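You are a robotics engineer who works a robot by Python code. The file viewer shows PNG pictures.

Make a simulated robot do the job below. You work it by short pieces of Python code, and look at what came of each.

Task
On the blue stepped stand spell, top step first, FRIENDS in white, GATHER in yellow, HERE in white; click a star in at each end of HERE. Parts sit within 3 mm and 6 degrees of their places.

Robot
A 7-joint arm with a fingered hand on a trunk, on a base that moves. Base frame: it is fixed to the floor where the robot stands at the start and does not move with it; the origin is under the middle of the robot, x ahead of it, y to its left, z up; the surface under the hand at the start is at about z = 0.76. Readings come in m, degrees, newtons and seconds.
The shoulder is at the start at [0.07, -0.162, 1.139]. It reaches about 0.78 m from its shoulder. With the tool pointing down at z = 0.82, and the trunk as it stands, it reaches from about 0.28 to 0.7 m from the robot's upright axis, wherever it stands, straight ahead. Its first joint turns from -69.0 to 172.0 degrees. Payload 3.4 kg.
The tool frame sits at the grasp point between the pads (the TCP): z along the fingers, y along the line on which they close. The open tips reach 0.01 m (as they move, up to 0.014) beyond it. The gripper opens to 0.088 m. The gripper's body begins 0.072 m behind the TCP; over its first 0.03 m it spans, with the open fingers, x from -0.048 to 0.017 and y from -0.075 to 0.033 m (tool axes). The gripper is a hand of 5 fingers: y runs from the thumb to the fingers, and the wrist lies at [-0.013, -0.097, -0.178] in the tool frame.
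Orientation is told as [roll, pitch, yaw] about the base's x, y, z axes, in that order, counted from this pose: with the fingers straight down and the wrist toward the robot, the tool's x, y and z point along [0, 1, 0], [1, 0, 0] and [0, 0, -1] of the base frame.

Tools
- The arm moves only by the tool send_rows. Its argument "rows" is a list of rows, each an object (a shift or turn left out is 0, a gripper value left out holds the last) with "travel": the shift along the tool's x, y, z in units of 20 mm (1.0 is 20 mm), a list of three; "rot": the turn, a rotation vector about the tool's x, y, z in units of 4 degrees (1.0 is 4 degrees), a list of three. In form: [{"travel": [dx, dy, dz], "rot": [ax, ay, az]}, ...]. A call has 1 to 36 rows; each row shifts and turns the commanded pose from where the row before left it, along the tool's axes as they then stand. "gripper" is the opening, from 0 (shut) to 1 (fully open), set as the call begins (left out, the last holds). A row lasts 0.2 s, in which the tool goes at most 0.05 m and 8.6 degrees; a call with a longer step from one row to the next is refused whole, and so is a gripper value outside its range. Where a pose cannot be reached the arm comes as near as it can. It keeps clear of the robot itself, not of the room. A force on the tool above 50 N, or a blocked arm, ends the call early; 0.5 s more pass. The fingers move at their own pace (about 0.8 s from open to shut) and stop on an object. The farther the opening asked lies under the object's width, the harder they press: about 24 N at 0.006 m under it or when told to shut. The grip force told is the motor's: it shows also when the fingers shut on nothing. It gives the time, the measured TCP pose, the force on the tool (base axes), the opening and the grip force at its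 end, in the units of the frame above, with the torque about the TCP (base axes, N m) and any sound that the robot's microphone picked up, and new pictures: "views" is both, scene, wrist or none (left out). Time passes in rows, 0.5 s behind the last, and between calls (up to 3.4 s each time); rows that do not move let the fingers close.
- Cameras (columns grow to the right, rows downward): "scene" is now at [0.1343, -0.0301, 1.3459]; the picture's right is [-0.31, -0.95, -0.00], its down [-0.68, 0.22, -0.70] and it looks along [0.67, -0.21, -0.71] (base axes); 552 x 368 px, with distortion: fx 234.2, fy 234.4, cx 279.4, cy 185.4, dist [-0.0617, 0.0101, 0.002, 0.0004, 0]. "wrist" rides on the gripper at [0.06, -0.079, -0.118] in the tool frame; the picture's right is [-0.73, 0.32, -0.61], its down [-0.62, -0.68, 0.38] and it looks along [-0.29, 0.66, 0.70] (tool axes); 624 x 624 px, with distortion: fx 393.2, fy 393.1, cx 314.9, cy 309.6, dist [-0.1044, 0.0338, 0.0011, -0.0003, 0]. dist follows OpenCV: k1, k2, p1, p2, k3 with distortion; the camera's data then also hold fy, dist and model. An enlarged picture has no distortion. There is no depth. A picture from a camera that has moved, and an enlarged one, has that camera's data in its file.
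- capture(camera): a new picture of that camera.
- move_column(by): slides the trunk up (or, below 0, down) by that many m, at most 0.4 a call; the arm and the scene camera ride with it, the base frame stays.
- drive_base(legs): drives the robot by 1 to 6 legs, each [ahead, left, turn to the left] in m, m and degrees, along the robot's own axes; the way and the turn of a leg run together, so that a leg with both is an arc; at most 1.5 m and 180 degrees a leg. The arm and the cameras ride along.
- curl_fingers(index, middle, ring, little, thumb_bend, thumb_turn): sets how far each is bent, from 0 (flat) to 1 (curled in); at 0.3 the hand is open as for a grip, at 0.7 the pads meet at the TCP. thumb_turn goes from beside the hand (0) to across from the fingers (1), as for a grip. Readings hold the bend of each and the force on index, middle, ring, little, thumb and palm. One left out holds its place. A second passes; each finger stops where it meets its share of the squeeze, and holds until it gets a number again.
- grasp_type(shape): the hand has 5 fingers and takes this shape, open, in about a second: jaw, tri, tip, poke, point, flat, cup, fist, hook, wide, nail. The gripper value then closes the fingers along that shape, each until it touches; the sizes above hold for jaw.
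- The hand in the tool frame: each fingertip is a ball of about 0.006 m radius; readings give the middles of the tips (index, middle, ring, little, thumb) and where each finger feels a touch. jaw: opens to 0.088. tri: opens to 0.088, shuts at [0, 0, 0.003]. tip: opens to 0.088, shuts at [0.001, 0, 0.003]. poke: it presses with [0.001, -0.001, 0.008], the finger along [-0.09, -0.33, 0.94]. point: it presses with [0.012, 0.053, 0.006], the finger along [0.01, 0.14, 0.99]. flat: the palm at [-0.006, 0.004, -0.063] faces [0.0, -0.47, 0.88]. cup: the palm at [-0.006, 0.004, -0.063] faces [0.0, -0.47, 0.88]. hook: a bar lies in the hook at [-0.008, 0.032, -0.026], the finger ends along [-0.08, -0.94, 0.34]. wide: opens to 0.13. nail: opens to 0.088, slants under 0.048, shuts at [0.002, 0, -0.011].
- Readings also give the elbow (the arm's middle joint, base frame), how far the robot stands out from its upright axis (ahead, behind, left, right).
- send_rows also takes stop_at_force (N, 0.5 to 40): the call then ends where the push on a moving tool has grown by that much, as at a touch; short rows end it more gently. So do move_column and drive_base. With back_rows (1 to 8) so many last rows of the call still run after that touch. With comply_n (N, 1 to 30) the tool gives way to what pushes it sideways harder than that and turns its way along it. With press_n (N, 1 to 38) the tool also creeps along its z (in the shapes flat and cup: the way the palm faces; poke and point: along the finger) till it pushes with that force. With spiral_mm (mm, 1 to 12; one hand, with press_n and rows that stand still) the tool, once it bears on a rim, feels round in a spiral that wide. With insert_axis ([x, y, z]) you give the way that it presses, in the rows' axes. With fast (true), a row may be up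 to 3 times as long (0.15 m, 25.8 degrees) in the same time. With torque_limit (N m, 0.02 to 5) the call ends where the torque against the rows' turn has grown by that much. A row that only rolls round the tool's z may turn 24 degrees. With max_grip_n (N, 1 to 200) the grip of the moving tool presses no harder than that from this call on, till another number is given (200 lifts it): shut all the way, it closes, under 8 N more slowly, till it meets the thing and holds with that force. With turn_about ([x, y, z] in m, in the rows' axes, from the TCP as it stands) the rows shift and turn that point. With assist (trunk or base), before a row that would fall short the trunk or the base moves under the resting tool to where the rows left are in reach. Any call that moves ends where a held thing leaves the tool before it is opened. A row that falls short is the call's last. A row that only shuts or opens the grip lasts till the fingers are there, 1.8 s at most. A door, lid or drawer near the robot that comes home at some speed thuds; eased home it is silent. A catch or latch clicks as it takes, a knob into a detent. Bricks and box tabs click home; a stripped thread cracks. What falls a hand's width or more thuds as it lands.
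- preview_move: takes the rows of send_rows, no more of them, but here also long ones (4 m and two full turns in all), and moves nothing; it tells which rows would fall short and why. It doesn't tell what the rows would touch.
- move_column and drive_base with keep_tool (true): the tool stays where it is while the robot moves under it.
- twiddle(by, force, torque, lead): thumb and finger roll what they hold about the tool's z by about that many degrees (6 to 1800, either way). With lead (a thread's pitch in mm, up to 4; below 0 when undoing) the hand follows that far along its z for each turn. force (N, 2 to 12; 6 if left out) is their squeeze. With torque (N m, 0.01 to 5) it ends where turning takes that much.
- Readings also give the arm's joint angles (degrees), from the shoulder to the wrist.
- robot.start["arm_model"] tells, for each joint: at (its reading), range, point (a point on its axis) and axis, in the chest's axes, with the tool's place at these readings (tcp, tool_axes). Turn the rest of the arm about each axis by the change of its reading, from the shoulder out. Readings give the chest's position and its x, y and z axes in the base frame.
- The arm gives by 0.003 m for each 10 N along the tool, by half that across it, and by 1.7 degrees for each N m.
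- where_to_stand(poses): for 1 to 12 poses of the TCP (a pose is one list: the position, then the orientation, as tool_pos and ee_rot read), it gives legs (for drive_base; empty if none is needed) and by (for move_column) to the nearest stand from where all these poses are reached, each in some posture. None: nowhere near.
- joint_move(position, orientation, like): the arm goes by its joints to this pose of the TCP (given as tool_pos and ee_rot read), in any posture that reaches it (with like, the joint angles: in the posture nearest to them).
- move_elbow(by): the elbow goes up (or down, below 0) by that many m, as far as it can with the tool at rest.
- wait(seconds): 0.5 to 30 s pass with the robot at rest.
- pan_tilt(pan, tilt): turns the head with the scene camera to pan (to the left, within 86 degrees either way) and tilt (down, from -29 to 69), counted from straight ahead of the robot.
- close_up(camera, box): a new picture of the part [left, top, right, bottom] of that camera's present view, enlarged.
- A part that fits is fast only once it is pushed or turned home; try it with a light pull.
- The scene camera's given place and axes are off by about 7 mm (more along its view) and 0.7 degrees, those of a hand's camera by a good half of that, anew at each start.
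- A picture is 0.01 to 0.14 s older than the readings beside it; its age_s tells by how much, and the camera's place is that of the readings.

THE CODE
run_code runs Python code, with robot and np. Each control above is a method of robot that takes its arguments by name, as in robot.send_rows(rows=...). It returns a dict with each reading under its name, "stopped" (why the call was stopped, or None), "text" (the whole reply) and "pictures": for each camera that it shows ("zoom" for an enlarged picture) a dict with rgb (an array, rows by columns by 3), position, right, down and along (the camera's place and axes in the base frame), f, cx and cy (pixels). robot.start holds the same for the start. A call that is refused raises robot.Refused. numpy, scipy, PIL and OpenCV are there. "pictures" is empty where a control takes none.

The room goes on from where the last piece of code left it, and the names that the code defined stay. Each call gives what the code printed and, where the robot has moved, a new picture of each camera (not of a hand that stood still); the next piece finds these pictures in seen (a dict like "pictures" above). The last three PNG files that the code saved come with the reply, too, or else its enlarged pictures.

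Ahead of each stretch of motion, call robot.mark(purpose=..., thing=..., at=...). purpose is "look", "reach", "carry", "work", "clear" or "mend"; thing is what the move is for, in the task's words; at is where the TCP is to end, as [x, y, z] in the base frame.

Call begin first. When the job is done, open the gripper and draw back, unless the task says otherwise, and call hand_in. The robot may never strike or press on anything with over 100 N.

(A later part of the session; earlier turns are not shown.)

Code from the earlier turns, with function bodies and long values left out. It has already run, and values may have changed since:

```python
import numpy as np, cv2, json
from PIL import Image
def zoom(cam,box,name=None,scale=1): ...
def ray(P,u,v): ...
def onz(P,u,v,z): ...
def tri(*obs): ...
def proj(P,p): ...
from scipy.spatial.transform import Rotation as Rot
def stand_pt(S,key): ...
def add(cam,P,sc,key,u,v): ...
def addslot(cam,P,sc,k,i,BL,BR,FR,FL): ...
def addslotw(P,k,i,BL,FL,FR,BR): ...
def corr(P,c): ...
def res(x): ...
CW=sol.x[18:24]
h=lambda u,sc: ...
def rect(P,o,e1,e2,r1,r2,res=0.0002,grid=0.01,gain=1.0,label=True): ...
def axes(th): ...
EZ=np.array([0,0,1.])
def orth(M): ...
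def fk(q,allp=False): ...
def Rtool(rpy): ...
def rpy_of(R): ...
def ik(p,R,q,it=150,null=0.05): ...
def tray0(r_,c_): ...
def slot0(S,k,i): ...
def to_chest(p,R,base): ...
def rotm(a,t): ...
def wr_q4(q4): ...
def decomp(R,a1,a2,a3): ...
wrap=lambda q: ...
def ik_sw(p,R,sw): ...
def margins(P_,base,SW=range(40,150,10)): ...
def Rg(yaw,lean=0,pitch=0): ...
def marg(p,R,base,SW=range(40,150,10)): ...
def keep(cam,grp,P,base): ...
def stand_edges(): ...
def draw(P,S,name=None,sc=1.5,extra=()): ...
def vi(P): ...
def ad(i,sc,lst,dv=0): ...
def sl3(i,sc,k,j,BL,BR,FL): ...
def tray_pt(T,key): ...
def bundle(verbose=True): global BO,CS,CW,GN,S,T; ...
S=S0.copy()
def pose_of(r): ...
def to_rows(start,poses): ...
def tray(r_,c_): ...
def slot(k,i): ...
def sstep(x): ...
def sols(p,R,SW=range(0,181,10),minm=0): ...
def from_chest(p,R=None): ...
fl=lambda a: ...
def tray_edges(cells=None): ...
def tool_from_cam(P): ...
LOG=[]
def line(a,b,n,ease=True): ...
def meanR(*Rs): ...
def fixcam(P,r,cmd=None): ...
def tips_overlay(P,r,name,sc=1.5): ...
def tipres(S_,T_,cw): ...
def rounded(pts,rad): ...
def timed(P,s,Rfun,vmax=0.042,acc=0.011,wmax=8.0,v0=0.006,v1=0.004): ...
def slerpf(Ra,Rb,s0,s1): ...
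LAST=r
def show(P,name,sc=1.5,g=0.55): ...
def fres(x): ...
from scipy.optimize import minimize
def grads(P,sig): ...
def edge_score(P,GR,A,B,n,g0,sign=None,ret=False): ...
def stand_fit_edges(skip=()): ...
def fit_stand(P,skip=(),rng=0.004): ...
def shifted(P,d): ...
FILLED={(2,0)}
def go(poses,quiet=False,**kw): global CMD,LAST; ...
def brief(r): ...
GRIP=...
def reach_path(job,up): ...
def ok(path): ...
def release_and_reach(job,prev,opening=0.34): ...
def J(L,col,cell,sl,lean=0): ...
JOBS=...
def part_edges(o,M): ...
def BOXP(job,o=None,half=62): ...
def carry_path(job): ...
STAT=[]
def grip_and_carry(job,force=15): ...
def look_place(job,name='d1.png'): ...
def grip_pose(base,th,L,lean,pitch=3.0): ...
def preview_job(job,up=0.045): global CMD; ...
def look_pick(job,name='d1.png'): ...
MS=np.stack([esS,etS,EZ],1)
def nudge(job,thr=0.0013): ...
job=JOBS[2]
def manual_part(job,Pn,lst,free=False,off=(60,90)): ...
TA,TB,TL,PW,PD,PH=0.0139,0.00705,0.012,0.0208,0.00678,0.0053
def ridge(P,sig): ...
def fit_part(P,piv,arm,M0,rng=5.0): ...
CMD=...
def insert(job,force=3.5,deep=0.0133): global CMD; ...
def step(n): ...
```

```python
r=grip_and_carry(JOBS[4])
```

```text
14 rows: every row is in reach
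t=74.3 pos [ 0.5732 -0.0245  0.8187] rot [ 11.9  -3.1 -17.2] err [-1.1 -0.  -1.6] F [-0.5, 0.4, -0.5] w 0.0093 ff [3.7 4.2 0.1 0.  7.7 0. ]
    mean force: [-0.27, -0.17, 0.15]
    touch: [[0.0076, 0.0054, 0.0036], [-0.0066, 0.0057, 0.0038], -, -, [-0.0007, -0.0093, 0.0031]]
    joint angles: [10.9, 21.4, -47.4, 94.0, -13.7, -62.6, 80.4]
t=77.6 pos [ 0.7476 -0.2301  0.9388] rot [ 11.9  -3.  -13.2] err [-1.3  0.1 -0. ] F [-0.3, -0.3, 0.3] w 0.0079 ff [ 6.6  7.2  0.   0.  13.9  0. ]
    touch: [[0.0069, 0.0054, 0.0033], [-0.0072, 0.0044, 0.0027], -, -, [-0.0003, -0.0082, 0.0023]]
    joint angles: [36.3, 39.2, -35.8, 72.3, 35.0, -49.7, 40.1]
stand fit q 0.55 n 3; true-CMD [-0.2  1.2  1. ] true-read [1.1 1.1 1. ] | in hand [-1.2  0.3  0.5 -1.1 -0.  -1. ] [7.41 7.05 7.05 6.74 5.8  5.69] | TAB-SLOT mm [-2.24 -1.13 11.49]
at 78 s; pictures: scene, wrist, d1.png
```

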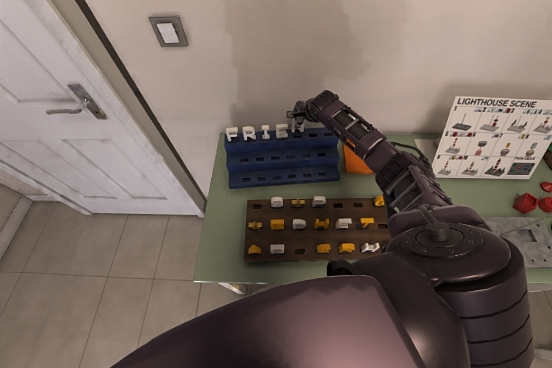

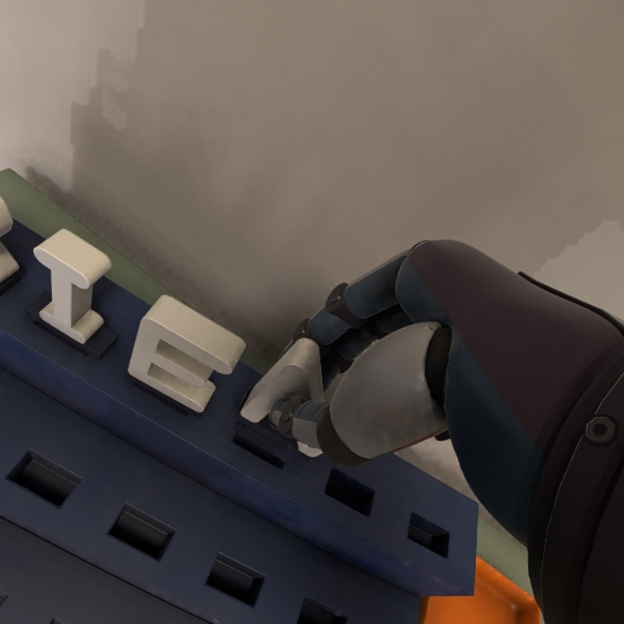

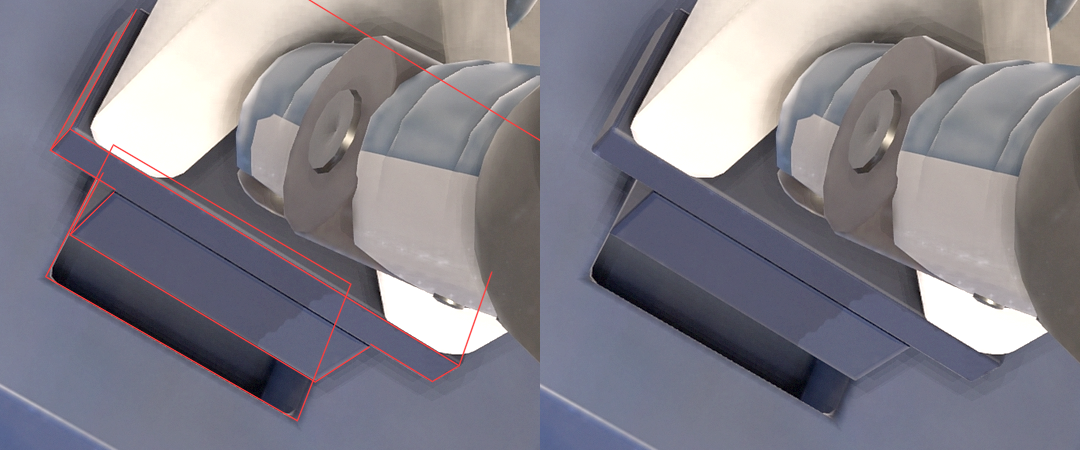

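```python
step(4)
```

```text
t=79.5 pos [ 0.7478 -0.2315  0.9153] rot [ 11.9  -4.2 -12.3] err [-0.8  0.9  0. ] F [0.7, 0.3, 1.1] w 0.0079 ff [ 6.7  7.5  0.   0.  14.3  0. ]
    touch: [[0.0063, 0.0068, 0.0032], [-0.0075, 0.0047, 0.0028], -, -, [0.0005, -0.0077, 0.0022]]
    joint angles: [35.0, 37.9, -36.0, 68.3, 34.5, -44.3, 38.0]
    stopped in row 5: the force on the tool changed by as much as was asked; the commanded pose now lies on the row's line, as far along as the tool got
depth mm 13.1
15 rows: every row is in reach
t=85.7 pos [ 0.4569 -0.1382  0.8372] rot [  8.   -3.1 -17.1] err [-0.8 -0.5 -0.2] F [0.0, -0.1, -0.5] w 0.0305 ff [0.  0.  0.1 0.1 0.  0. ]
    joint angles: [-14.4, 40.0, -36.6, 118.8, -17.4, -62.7, 81.6]
plate vs grip (s,t,z) mm [-0.3  0.1  0.1] score 3.13
at 86 s; pictures: scene, wrist, d0.png, d1.png
```

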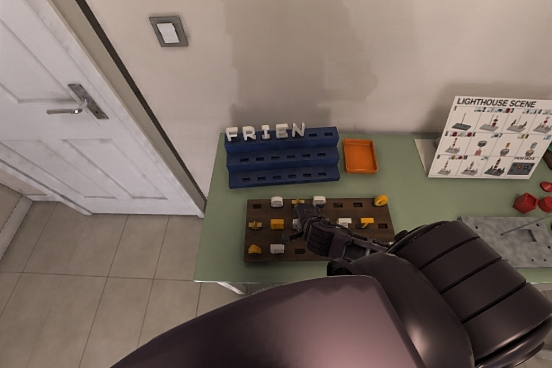

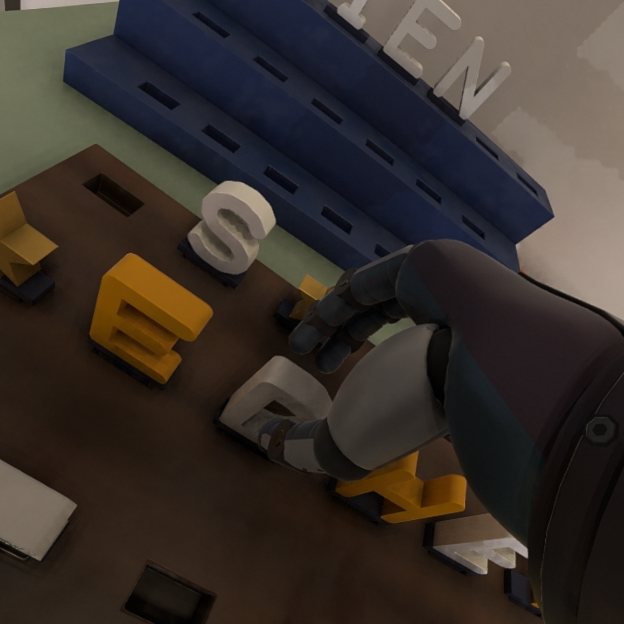

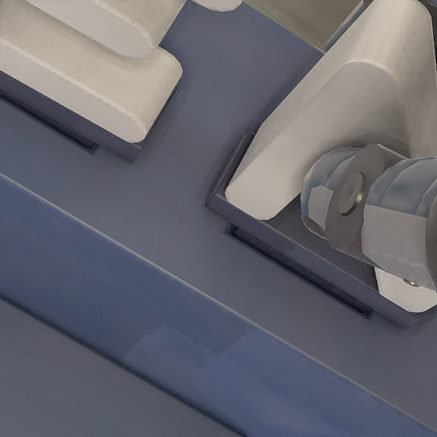

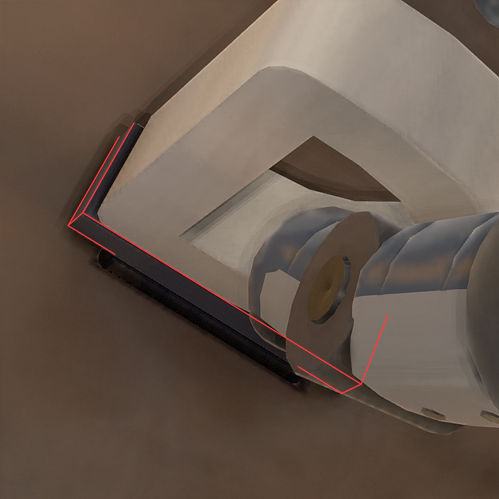

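```python
r=grip_and_carry(JOBS[5])
```

```text
15 rows: every row is in reach
t=87.2 pos [ 0.4568 -0.1383  0.8371] rot [  8.   -3.1 -17.1] err [-0.9 -0.6 -0.3] F [0.4, 0.3, 0.3] w 0.0084 ff [ 6.3  3.9  0.1  0.1 10.6  0. ]
    mean force: [-0.15, -0.03, 0.24]
    touch: [[0.0068, 0.0058, 0.0027], [-0.0077, 0.0074, 0.0032], -, -, [-0.0005, -0.0066, 0.0031]]
    joint angles: [-14.4, 40.0, -36.6, 118.7, -17.4, -62.7, 81.6]
t=91.4 pos [ 0.735  -0.2875  0.9554] rot [  7.8  -3.  -13.2] err [-0.6 -0.1 -0.5] F [-0.2, 0.4, -0.6] w 0.0073 ff [ 8.5  5.8  0.1  0.  14.4  0. ]
    touch: [[0.0079, 0.0056, 0.0042], [-0.0074, 0.0066, 0.0019], -, -, [0.0002, -0.0069, 0.0031]]
    joint angles: [34.3, 44.7, -31.4, 74.3, 38.1, -52.2, 34.0]
stand fit q 0.57 n 2; true-CMD [-0.2  0.3  0.3] true-read [0.4 0.4 0.7] | in hand [ 0.9  0.7 -0.4  1.3 -0.6  2. ] [7.22 7.21 7.11 7.09 6.44 6.23] | TAB-SLOT mm [1.23 2.09 9.89]
at 91 s; pictures: scene, wrist, d1.png
```

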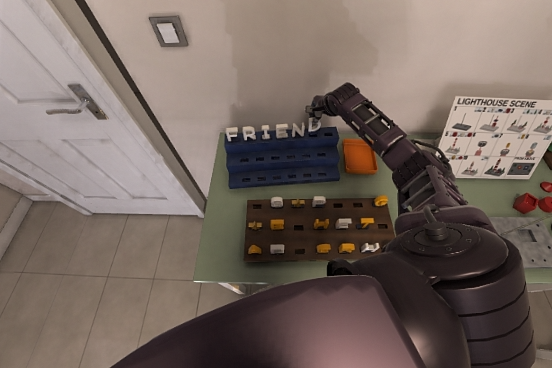

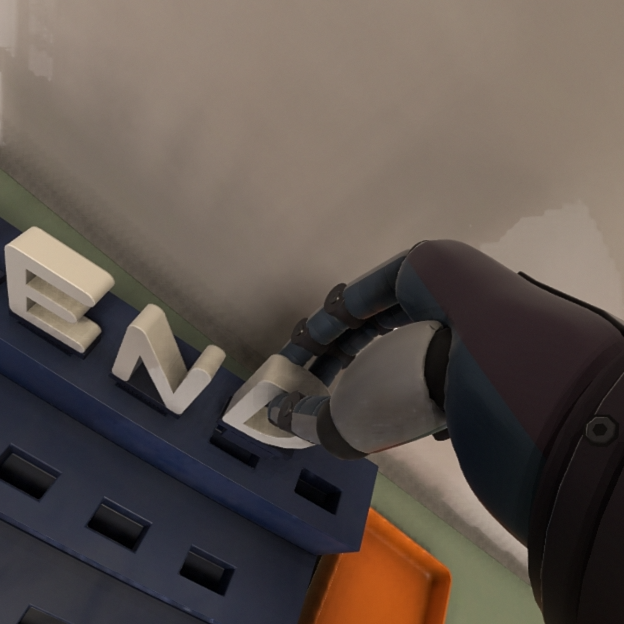

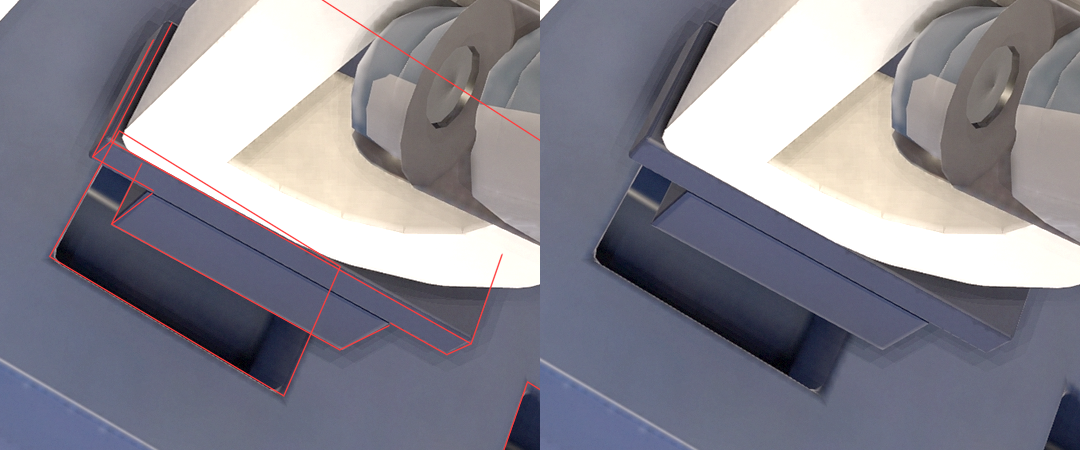

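```python
step(5)
```

```text
t=92.8 pos [ 0.7329 -0.2872  0.9357] rot [  8.2  -1.8 -15.3] err [-2.4 -0.7  3. ] F [-0.9, -0.7, 3.4] w 0.0074 ff [ 8.6  6.   0.   0.1 14.9  0. ]
    touch: [[0.0077, 0.0061, 0.0043], [-0.0074, 0.0069, 0.0025], -, -, [0.001, -0.0079, 0.0026]]
    joint angles: [34.2, 42.4, -31.7, 70.1, 36.6, -50.5, 34.8]
depth mm 10.6
13 rows: every row is in reach
t=97.7 pos [ 0.5505 -0.099   0.8351] rot [  5.8  -2.9 -17.1] err [-0.9 -0.3 -1.5] F [-0.6, 0.7, 0.0] w 0.0305 ff [0.  0.1 0.  0.1 0.  0. ]
    joint angles: [5.4, 30.9, -42.1, 104.6, -9.9, -67.4, 74.6]
plate vs grip (s,t,z) mm [-0.9  0.5  0.7] score 2.82
at 98 s; pictures: scene, wrist, d0.png, d1.png
```

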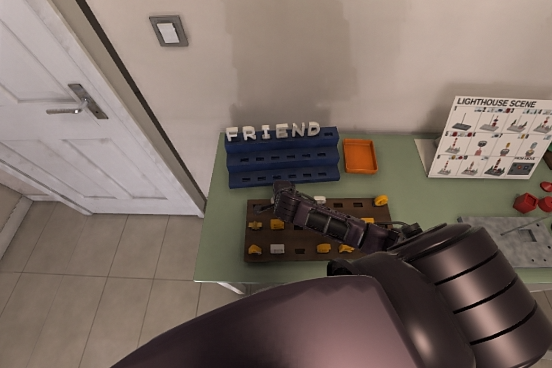

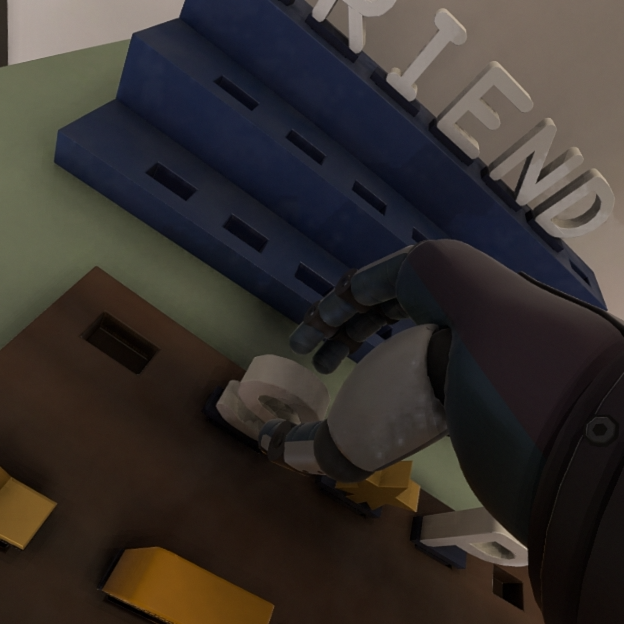

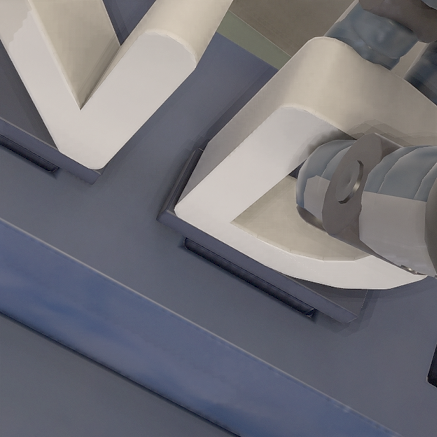

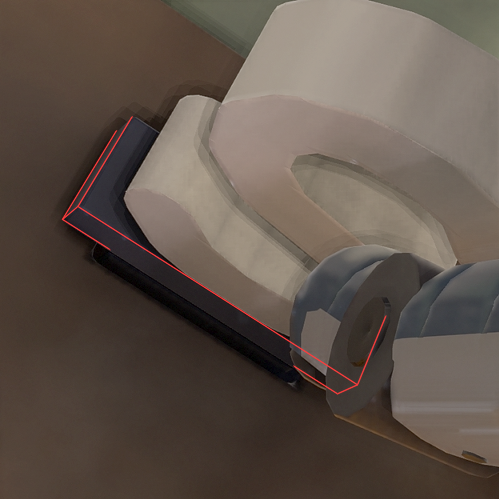

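```python
r=grip_and_carry(JOBS[6])
```

```text
15 rows: every row is in reach
t=99.0 pos [ 0.5504 -0.0989  0.8353] rot [  5.8  -2.9 -17.1] err [-1.  -0.2 -1.3] F [0.1, -0.3, 0.0] w 0.0083 ff [2.1 2.6 0.  0.1 4.7 0. ]
    mean force: [-0.05, 0.21, 0.16]
    touch: [[0.0081, 0.0041, 0.0028], [-0.0081, 0.0045, 0.0024], -, -, [-0.0007, -0.0102, 0.0037]]
    joint angles: [5.4, 30.9, -42.1, 104.7, -9.9, -67.4, 74.6]
t=102.5 pos [ 0.7202 -0.3494  0.9538] rot [  6.   -3.1 -13.1] err [-1.6 -2.7 -1.3] F [0.5, 1.2, -0.7] w 0.0059 ff [ 6.9  7.4  0.   0.  14.2  0. ]
    touch: [[0.008, 0.0046, 0.0029], [-0.0061, 0.0039, 0.0025], -, -, [0.0009, -0.009, 0.0027]]
    joint angles: [27.4, 37.7, -5.3, 70.2, 34.7, -57.9, 11.1]
stand fit q 0.46 n 0; true-CMD [ 0.8 -1.2 -0.7] true-read [2.3 1.5 0.6] | in hand [-0.6 -0.6 -0.6  1.   0.6 -0.8] [6.69 6.64 6.38 6.34 5.78 5.15] | TAB-SLOT mm [-0.31  1.61  8.75]
at 103 s; pictures: scene, wrist, d1.png
```

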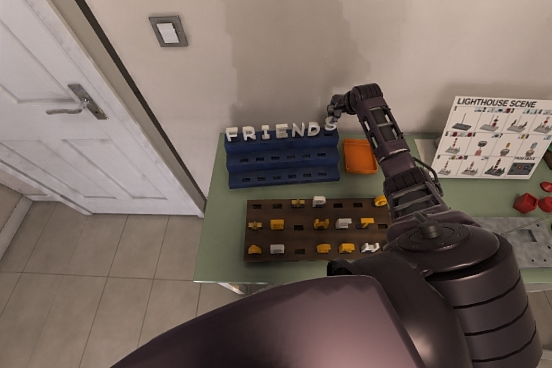

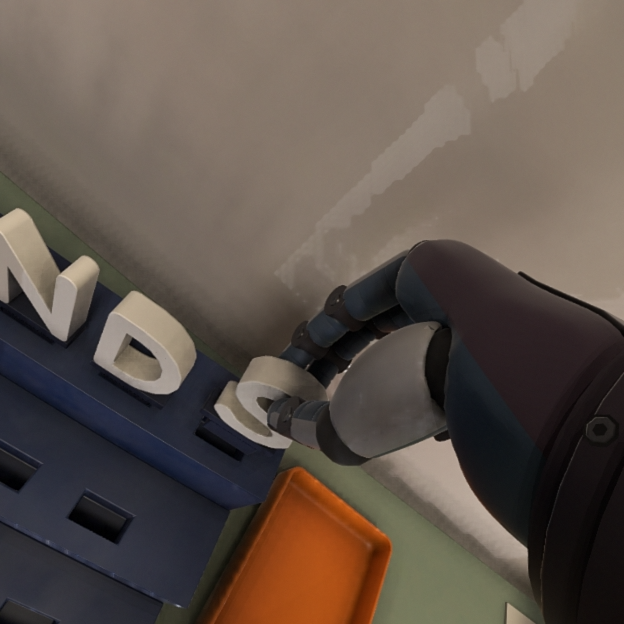

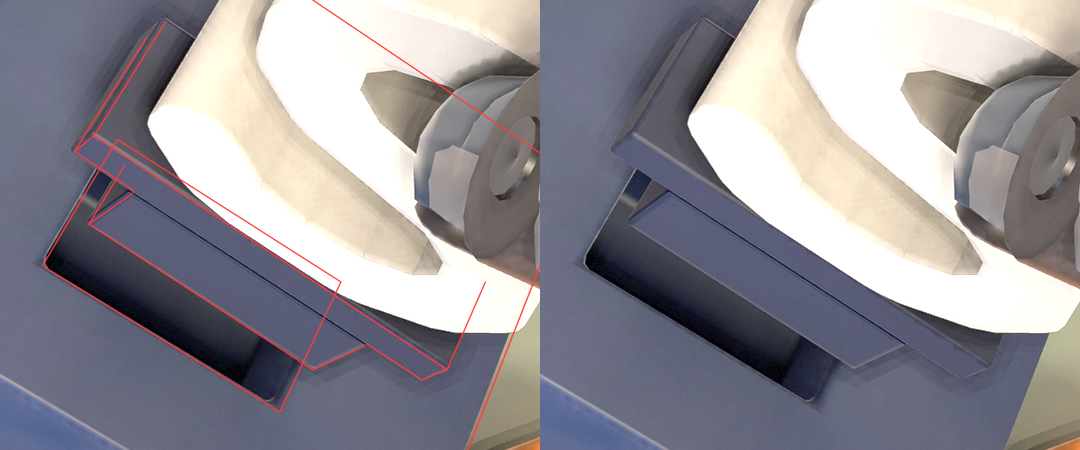

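```python
def stand_fit_edges(target=None):
    A=[];B=[];W=[]
    for k in range(3):
        for i in range(7 if k==2 else 6):
            c=[stand_pt(S,('s',k,i,sd,bk)) for sd,bk in [(-1,1),(-1,0),(1,0),(1,1)]]
            if (k,i) in FILLED: E=[(c[1],c[2],0.5)]
            elif (k,i)==target: E=[(c[1],c[2],2.0),(c[1]+(c[0]-c[1])*0.4,c[1],1.5),(c[2],c[2]+(c[3]-c[2])*0.4,0.7)]
            else: E=[(c[j],c[(j+1)%4],w) for j,w in enumerate([1,1.5,0.5,0.5])]
            for a,b,w in E: A.append(a);B.append(b);W.append(w)
    return np.array(A),np.array(B),np.array(W)
def fit_stand(P,target=None,rng=0.004):
    A,B,w=stand_fit_edges(target);H,W=P['rgb'].shape[:2];ok=np.ones(len(A),bool)
    for X in (A,B):
        uv=proj(P,X);ok&=(uv[:,0]>4)&(uv[:,0]<W-5)&(uv[:,1]>4)&(uv[:,1]<H-5)&((X-P['position'])@P['along']>0.05)
    A,B,w=A[ok],B[ok],w[ok]
    G1=grads(P,2.0);sc=lambda d,G,g0:(edge_score(P,G,A-d,B-d,9,g0,sign=1)*w).sum()
    gs=np.arange(-rng,rng+1e-6,0.0005);best=max((MS@[a,b,0] for a in gs for b in gs),key=lambda d:sc(d,G1,0.05))
    G2=grads(P,1.1)
    o=minimize(lambda x:-sc(x*1e-3,G2,0.15)+0.08*(x[2]/1.0)**2,best*1e3,method='Nelder-Mead',options=dict(initial_simplex=best*1e3+np.vstack([np.zeros(3),0.4*np.eye(3)]),xatol=0.02,fatol=1e-4))
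    return o.x*1e-3,-o.fun/w.sum(),len(A)
def look_place(job,name='d1.png'):
    r=LAST;ds,zc=GRIP[job['L']];sl=slot(*job['slot'])
    Pw=corr(fixcam(zoom('wrist',[20,264,440,624]),r,CMD),CW);d,q,n=fit_stand(Pw,job['slot'])
    Pn=fixcam(zoom('wrist',BOXP(job,sl+EZ*0.008,60)),r,CMD);pt,Rt=tool_from_cam(Pn);pt=pt+d;Pn=shifted(corr(Pn,CW),d)
    o,M,x,scs=fit_part(Pn,pt+Rt@[0,-0.002,0.0027],np.array([-ds,0,-zc]),MS)
    tb=MS.T@(o+M@[0,0,-TL]-sl);job['fit']=(tb,x,o,M,pt);job['Pn']=Pn;STAT.append((job['name'],CMD[0],pose_of(r)[0],pt,tb,x))
    print('stand fit q %.2f n %d; true-CMD'%(q,n),((pt-CMD[0])*1e3).round(1),'true-read',((pt-pose_of(r)[0])*1e3).round(1),'| in hand',x.round(1),np.array(scs),'| TAB-SLOT mm',(tb*1e3).round(2))
    Q=dict(Pn);Q['rgb']=(255*np.clip(Pn['rgb']/150.,0,1)).astype(np.uint8)
    a=draw(Q,S,None,1,part_edges(o,M));b=(255*(Q['rgb']/255.)**0.7).astype(np.uint8)
    Image.fromarray(np.hstack([a[90:540,60:600],b[90:540,60:600]])).save(name);return Pn,Pw
_=look_place(JOBS[6])
```

```text
stand fit q 0.55 n 9; true-CMD [ 0.4 -1.3  0.2] true-read [1.9 1.5 1.5] | in hand [-0.7 -0.8 -0.4  1.1  0.5 -0.9] [6.69 6.56 6.38 5.82 5.82 5.24] | TAB-SLOT mm [-0.14  1.18  9.73]
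at 103 s; pictures: d1.png
```

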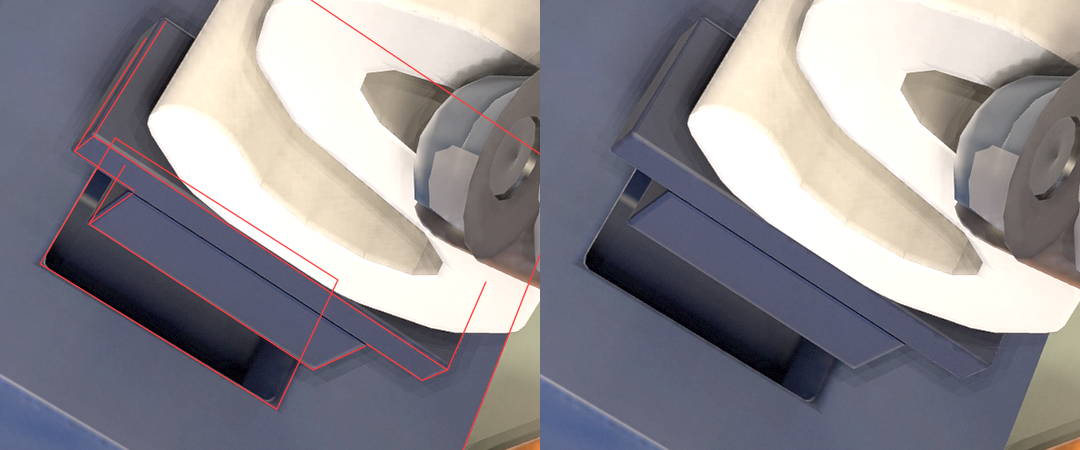

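```python
step(6)
```

```text
t=103.8 pos [ 0.7224 -0.3468  0.9456] rot [  5.6  -1.9 -12.5] err [ 0.5 -0.4  0. ] F [-0.4, -0.1, -0.2] w 0.0059 ff [ 7.   7.3  0.   0.1 14.5  0. ]
    touch: [[0.0084, 0.0056, 0.0033], [-0.0065, 0.0037, 0.0031], -, -, [0.0004, -0.0082, 0.0032]]
    joint angles: [28.3, 37.1, -6.1, 67.8, 34.9, -57.3, 9.7]
    stopped in row 4: the force on the tool changed by as much as was asked; the commanded pose now lies on the row's line, as far along as the tool got
depth mm -0.1
at 104 s; pictures: scene, wrist, d0.png
```

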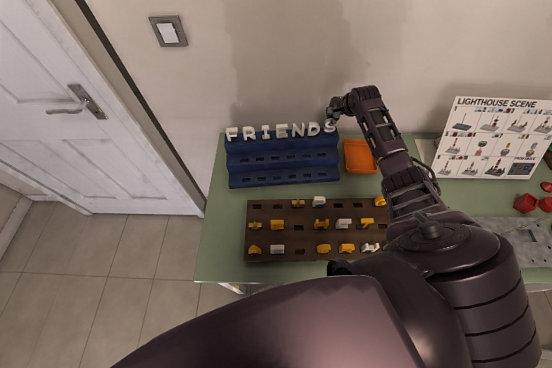

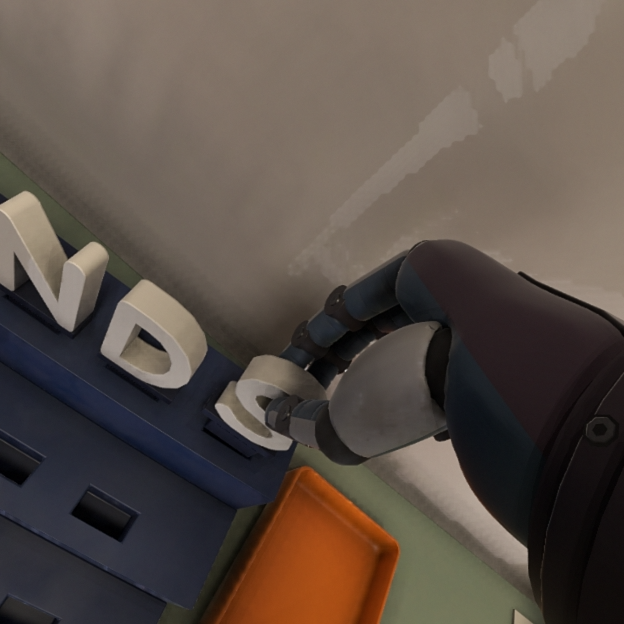

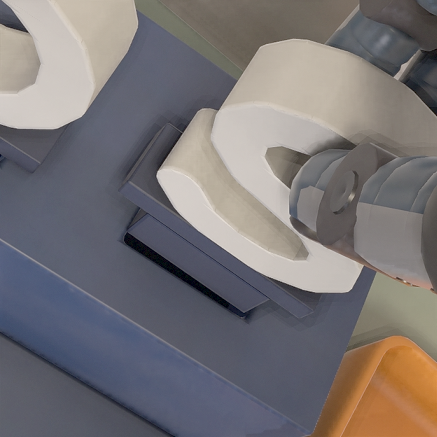

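```python
_=look_place(JOBS[6]);print(CMD[0],LOG[-2][0][0])
```

```text
stand fit q 0.52 n 9; true-CMD [ 1.9 -0.4  0.2] true-read [ 1.3 -0.   0.2] | in hand [-0.8 -0.8  0.  -0.5 -0.7 -2.5] [7.59 7.57 7.38 6.06 5.83 5.73] | TAB-SLOT mm [-0.37  0.55  0.79]
[ 0.7219 -0.3464  0.9456] [ 0.7218 -0.3467  0.9551]
at 104 s; pictures: d1.png
```

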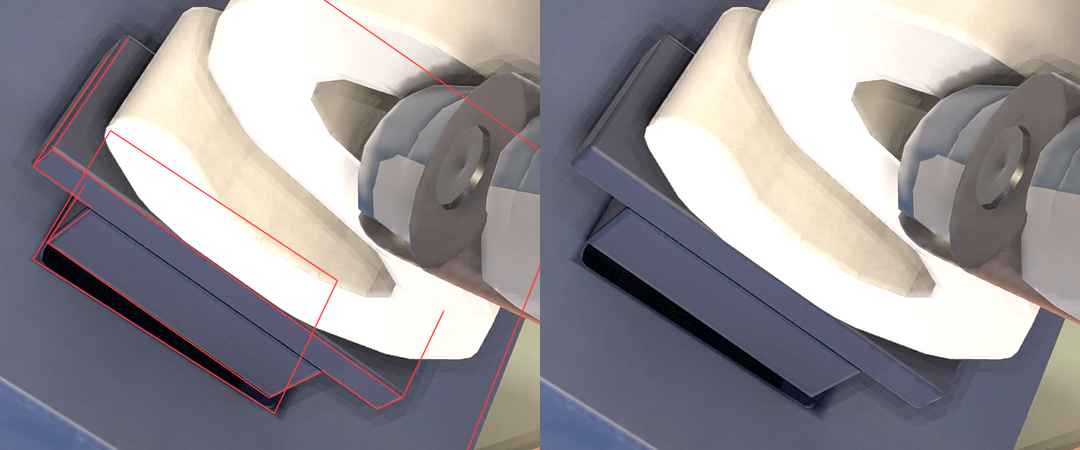

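```python
def reinsert(job,force=3.5):
    global CMD
    tb,x,o,M,pt=job['fit'];tab=o+M@[0,0,-TL];a=tab-pt
    d=tab-job['Pn']['position'];tb=tb+MS.T@(d*(tb[2]/-d[2]))*0.8   # it rests on the rim: slide along the view ray to that height
    print('corrected',tb*1e3)
    Rc=Rot.from_rotvec(-MS@np.radians(x[3:6]*[0.5,0.3,0.95])).as_matrix()
    base=CMD[0]-MS@tb-(Rc@a-a);R=Rc@CMD[1];off=pt-CMD[0]
    robot.mark(purpose='mend',thing=job['name'],at=fl(base-EZ*TL))
    r=go([(base+EZ*z,R) for z in (0.001,-0.001,-0.005,-0.0095,-0.0133)],stop_at_force=force)
    depth=base[2]+off[2]-pose_of(r)[0][2];print('depth mm %.1f'%(depth*1e3));good=depth>0.009
    if good:
        FILLED.add(job['slot'])
        if r['stopped']: CMD=(base-EZ*0.0123,R)
        CMD=(CMD[0]+0.4*off,CMD[1])
    show(zoom('wrist',[160,340,320,500]),'d0.png',0.7)
    return good
def onward(n):
    r=release_and_reach(JOBS[n+1],JOBS[n],JOBS[n].get('open',0.34))
    if r and not r['stopped']: look_pick(JOBS[n+1])
HOV=0.0185
if reinsert(JOBS[6]): onward(6)
```

```text
corrected [-0.2102  0.8254  0.1583]
t=105.2 pos [ 0.7216 -0.3459  0.9449] rot [  5.6  -2.  -10.2] err [-0.3  0.5 -0.7] F [-0.5, 0.2, 0.4] w 0.0060 ff [ 8.1  7.2  0.   0.  15.3  0. ]
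    touch: [[0.0081, 0.0043, 0.004], [-0.0077, 0.0036, 0.0038], -, -, [0.0009, -0.0082, 0.0021]]
    joint angles: [28.5, 37.6, -6.3, 67.2, 37.5, -57.0, 6.5]
    stopped in row 4: the force on the tool changed by as much as was asked; the commanded pose now lies on the row's line, as far along as the tool got
depth mm 0.8
at 105 s; pictures: scene, wrist, d0.png
```

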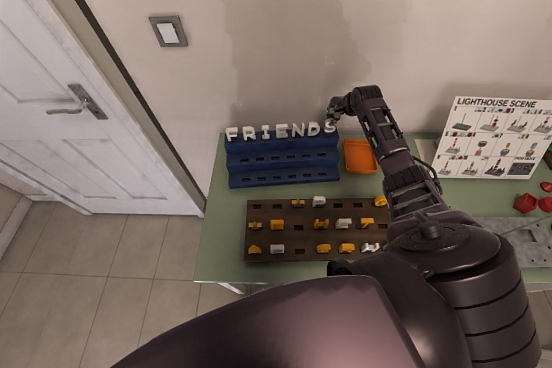

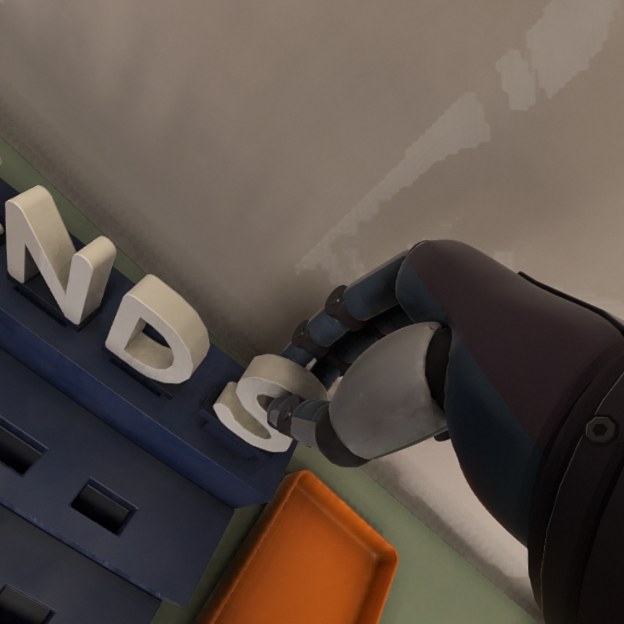

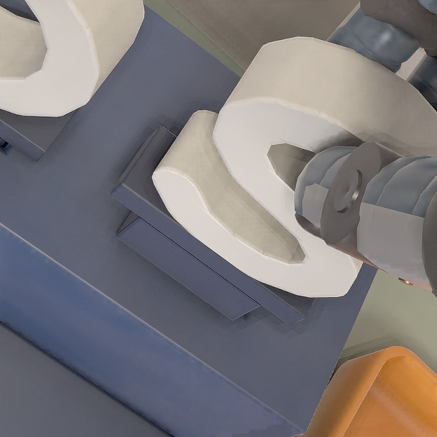

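```python
_=look_place(JOBS[6]);print(CMD[0],rpy_of(CMD[1]))
for s_ in STAT[-4:]: print(s_[1],s_[2],s_[3],(MS.T@(s_[3]-slot(2,6))*1e3).round(1),s_[4]*1e3,s_[5].round(1))
print(LAST['text'])
```

```text
stand fit q 0.25 n 9; true-CMD [ 0.5 -0.8  0.7] true-read [ 0.8 -1.4  1.4] | in hand [-1.  -0.6  0.7 -3.1  0.4 -0.8] [7.32 7.12 7.07 7.06 5.97 5.51] | TAB-SLOT mm [-1.   -3.36  2.07]
[ 0.7219 -0.3464  0.9456] [ 5.8875 -2.2058 -9.8814]
[ 0.7218 -0.3467  0.9551] [ 0.7202 -0.3494  0.9538] [ 0.7225 -0.3479  0.9544] [ 1.3  2.9 76.3] [-0.3056  1.6061  8.7517] [-0.6 -0.6 -0.6  1.   0.6 -0.8]
[ 0.7218 -0.3467  0.9551] [ 0.7202 -0.3494  0.9538] [ 0.7221 -0.3479  0.9553] [ 1.4  2.5 77.2] [-0.1383  1.1838  9.7344] [-0.7 -0.8 -0.4  1.1  0.5 -0.9]
[ 0.7219 -0.3464  0.9456] [ 0.7224 -0.3468  0.9456] [ 0.7237 -0.3468  0.9458] [-0.   3.8 67.7] [-0.3669  0.555   0.7914] [-0.8 -0.8  0.  -0.5 -0.7 -2.5]
[ 0.7219 -0.3464  0.9456] [ 0.7216 -0.3459  0.9449] [ 0.7224 -0.3473  0.9463] [ 0.7  2.6 68.2] [-0.9951 -3.3572  2.0673] [-1.  -0.6  0.7 -3.1  0.4 -0.8]
clock: 105.2
tool_pos: [0.7216, -0.3459, 0.9449]
ee_rot: [5.6, -2.0, -10.2]
contact_force: [-0.5, 0.2, 0.4]
wrist_torque: [0.02, 0.04, 0.02]
width: 0.006
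gripper_force: 14.5
shape: tri
bend: [0.67, 0.68, 1.0, 1.0, 0.64, 1.0]
finger forces: [8.1, 7.2, 0.0, 0.0, 15.3, 0.0]
fingertips: [[0.0076, 0.0091, 0.0038], [-0.0079, 0.008, 0.0039], [-0.0209, -0.0035, -0.0549], [-0.0309, -0.0054, -0.059], [0.0011, -0.0121, 0.0023]]
touch: [[0.0081, 0.0043, 0.004], [-0.0077, 0.0036, 0.0038], -, -, [0.0009, -0.0082, 0.0021]]
joint angles: [28.5, 37.6, -6.3, 67.2, 37.5, -57.0, 6.5]
elbow: [0.3552, -0.3175, 1.1118]
joints allow a turn about the tool's z of: [90.0, -50.0]
trunk travel left (down, up): [-0.802, 0.138]
robot x, y, heading: [0.117, 0.0163, 4.2]
stands out: [0.614, 0.261, 0.261, 0.466]
chest position: [0.1192, 0.0138, 1.3161]
chest axes: [[0.9976, 0.0694, -0.0005], [-0.0694, 0.9976, 0.0021], [0.0007, -0.002, 1.0]]
head pan, tilt: [-22.0, 59.9]
stopped in row 4: the force on the tool changed by as much as was asked; the commanded pose now lies on the row's line, as far along as the tool got
at 105 s; pictures: d1.png
```

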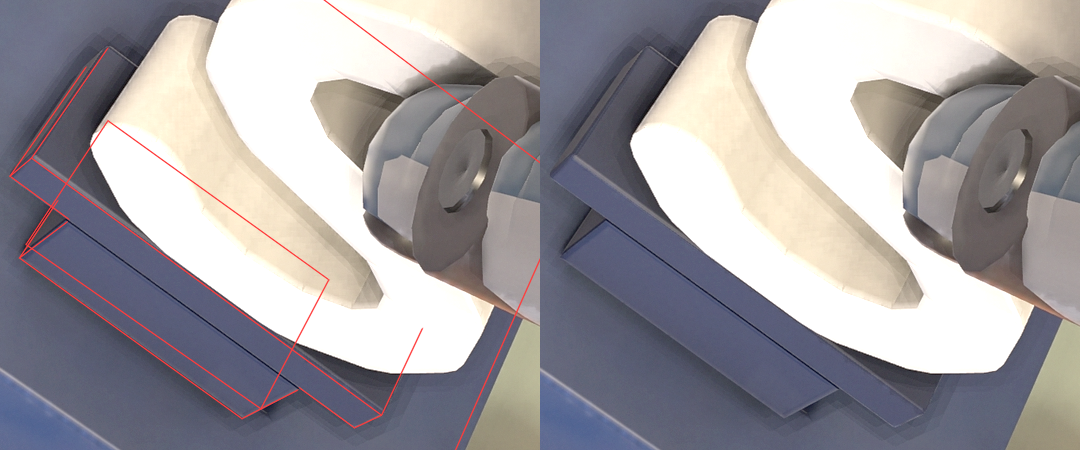

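```python
def lift_and_look(job,hgt=0.005):
    tb,x,o,M,pt=job['fit'];tab=o+M@[0,0,-TL];a=tab-pt
    Rc=Rot.from_rotvec(-MS@np.radians(x[3:6]*[0.9,0.3,0.9])).as_matrix()
    base=CMD[0]-MS@[tb[0]*0.6,tb[1]*0.85,0]-(Rc@a-a);R=Rc@CMD[1]
    robot.mark(purpose='mend',thing=job['name'],at=fl(base+EZ*hgt))
    go([(CMD[0]+EZ*hgt*0.6,CMD[1]),(base+EZ*hgt,R)])
    look_place(job)
lift_and_look(JOBS[6])
```

```text
t=106.0 pos [ 0.7193 -0.3462  0.9502] rot [ 5.6 -5.1 -8.9] err [-2.2  0.6 -0.6] F [0.7, 0.4, -0.5] w 0.0060 ff [ 8.1  7.1  0.   0.  15.2  0. ]
    touch: [[0.008, 0.0052, 0.0023], [-0.0071, 0.0049, 0.0044], -, -, [0.0009, -0.0093, 0.002]]
    joint angles: [26.0, 38.2, -5.2, 70.0, 38.2, -54.6, 5.8]
stand fit q 0.46 n 8; true-CMD [-0.3  1.3  0.7] true-read [1.9 0.7 1.4] | in hand [-1.8 -0.1  0.7 -0.8  0.4  1.6] [6.83 6.82 6.56 5.92 5.48 5.46] | TAB-SLOT mm [-3.16 -1.77  7.13]
at 106 s; pictures: scene, wrist, d1.png
```

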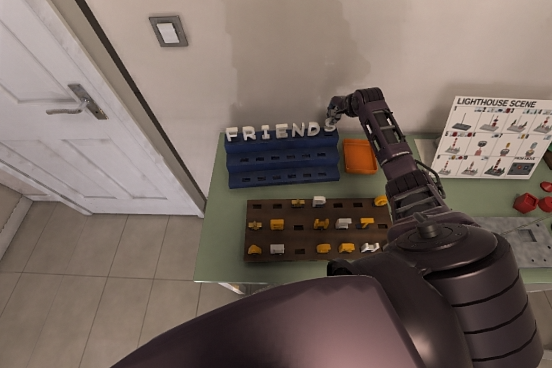

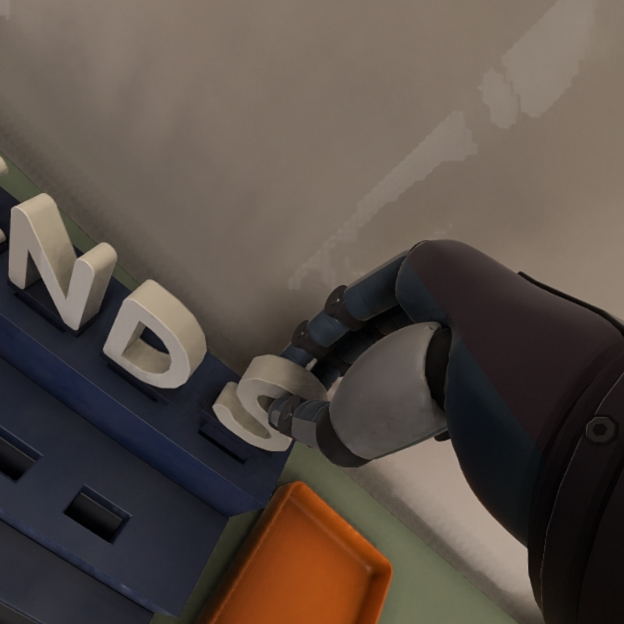

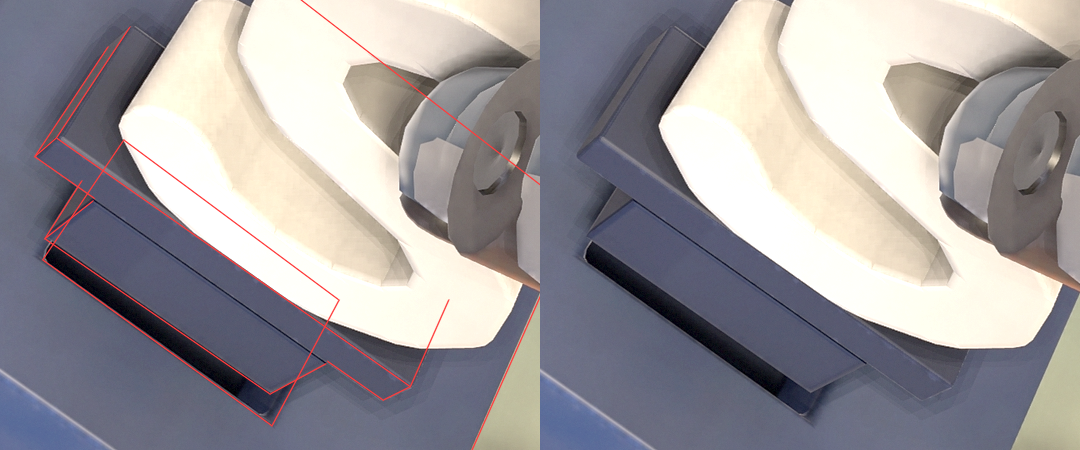

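```python
job=JOBS[6];tb,x,o,M,pt=job['fit'];tab=o+M@[0,0,-TL];d=MS.T@(tab-job['Pn']['position']);d/=-d[2];print('ray',d)
job['fit']=(tb+d*0.0018,x,o+MS@d*0.0018,M,pt);print(job['fit'][0]*1e3)
def insert(job,force=3.0,deep=0.0133,purpose='carry'):
    global CMD
    tb,x,o,M,pt=job['fit'];tab=o+M@[0,0,-TL];a=tab-pt
    Rc=Rot.from_rotvec(-MS@np.radians(x[3:6]*[0.7,0.5,0.85])).as_matrix()
    base=CMD[0]-MS@tb-(Rc@a-a);R=Rc@CMD[1]   # TCP with the tab's bottom at the slot's mouth
    zs=[max(0.0035,tb[2]-0.004),0.0012,-0.0012,-0.005,-0.0095,-deep]
    robot.mark(purpose=purpose,thing=job['name'],at=fl(base-EZ*TL))
    off=pt-CMD[0]
    r=go([(base+EZ*z,R) for z in zs],stop_at_force=force)
    depth=base[2]+off[2]-pose_of(r)[0][2]
    print('depth mm %.1f'%(depth*1e3));job['depth']=depth
    good=depth>0.009
    if good:
        FILLED.add(job['slot'])
        if r['stopped']: CMD=(base-EZ*0.0123,R)
        CMD=(CMD[0]+0.5*off,CMD[1])
    show(zoom('wrist',[160,340,320,500]),'d0.png',0.7)
    return good
if insert(job,purpose='mend'): onward(6)
```

```text
ray [ 0.2118  0.4917 -1.    ]
[-2.7739 -0.8829  5.3254]
t=107.7 pos [ 0.7194 -0.3492  0.9323] rot [  5.4  -5.6 -10.5] err [-1.6  0.1  0.1] F [0.4, 0.7, 2.1] w 0.0055 ff [ 8.2  6.9  0.1  0.  14.8  0. ]
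    touch: [[0.0094, 0.0046, 0.0032], [-0.0078, 0.0033, 0.0037], -, -, [-0.0003, -0.0092, 0.0033]]
    joint angles: [25.2, 37.0, -5.0, 67.5, 36.8, -51.2, 6.2]
depth mm 14.0
13 rows: every row is in reach
t=113.7 pos [ 0.4462 -0.434   0.836 ] rot [ -0.1  -3.2 -17.3] err [-2.  -1.2  0.1] F [0.1, -0.1, 0.1] w 0.0286 ff [0.  0.  0.1 0.  0.  0. ]
    joint angles: [-32.9, 37.1, 21.8, 93.3, 37.6, -34.0, 9.7]
plate vs grip (s,t,z) mm [-0.2  0.5 -0.1] score 2.83
at 114 s; pictures: scene, wrist, d0.png, d1.png
```

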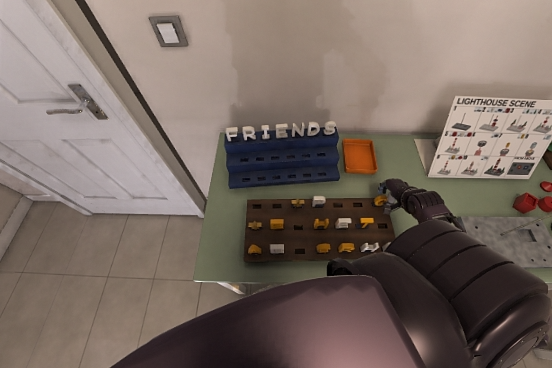

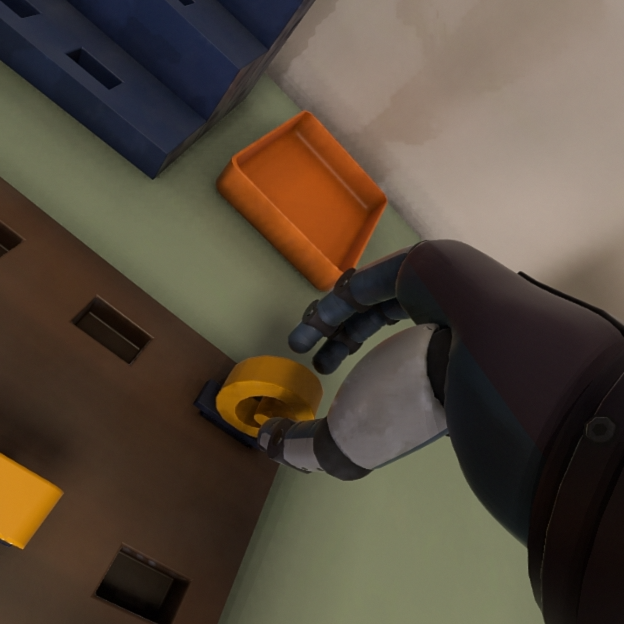

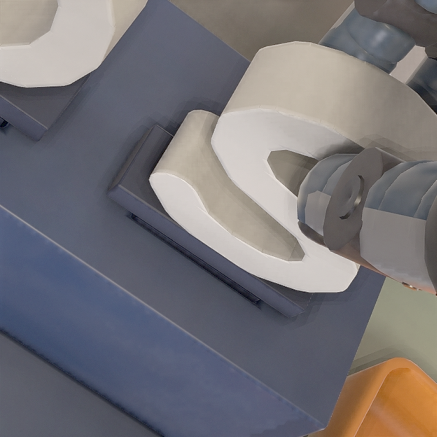

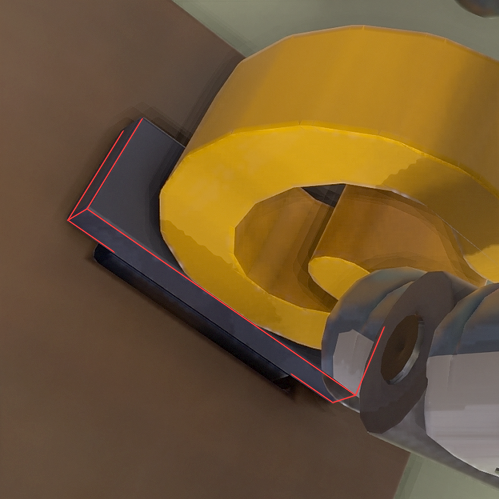

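```python
for j in JOBS[7:]: j['open']=0.29
r=grip_and_carry(JOBS[7])
```

```text
21 rows: every row is in reach
t=115.2 pos [ 0.4462 -0.4341  0.8358] rot [ -0.1  -3.2 -17.3] err [-2.  -1.3 -0.1] F [0.8, 0.6, -0.1] w 0.0064 ff [ 7.6  6.9  0.   0.  14.4  0.1]
    mean force: [-0.14, 0.28, 0.22]
    touch: [[0.0086, 0.005, 0.0036], [-0.0078, 0.0048, 0.0034], -, -, [0.0003, -0.0078, 0.0033]]
    joint angles: [-32.9, 37.1, 21.8, 93.3, 37.6, -34.0, 9.7]
t=120.6 pos [ 0.7374 -0.0355  0.9044] rot [  0.   -3.2 -13.3] err [-0.9 -0.7 -0.4] F [-0.1, -0.3, 0.7] w 0.0060 ff [ 7.1  7.5  0.   0.1 14.6  0. ]
    touch: [[0.0091, 0.0054, 0.0033], [-0.007, 0.0051, 0.0032], -, -, [-0.0002, -0.0085, 0.0042]]
    joint angles: [32.2, 0.0, -19.8, 67.4, -14.0, -65.5, 39.4]
stand fit q 0.53 n 28; true-CMD [-0.1 -1.   0.2] true-read [ 0.8 -0.3  0.6] | in hand [-1.6 -0.7  0.1  1.  -0.1  1.3] [8.19 8.18 6.13 6.02 5.87 5.83] | TAB-SLOT mm [-0.54  0.45  6.81]
at 121 s; pictures: scene, wrist, d1.png
```

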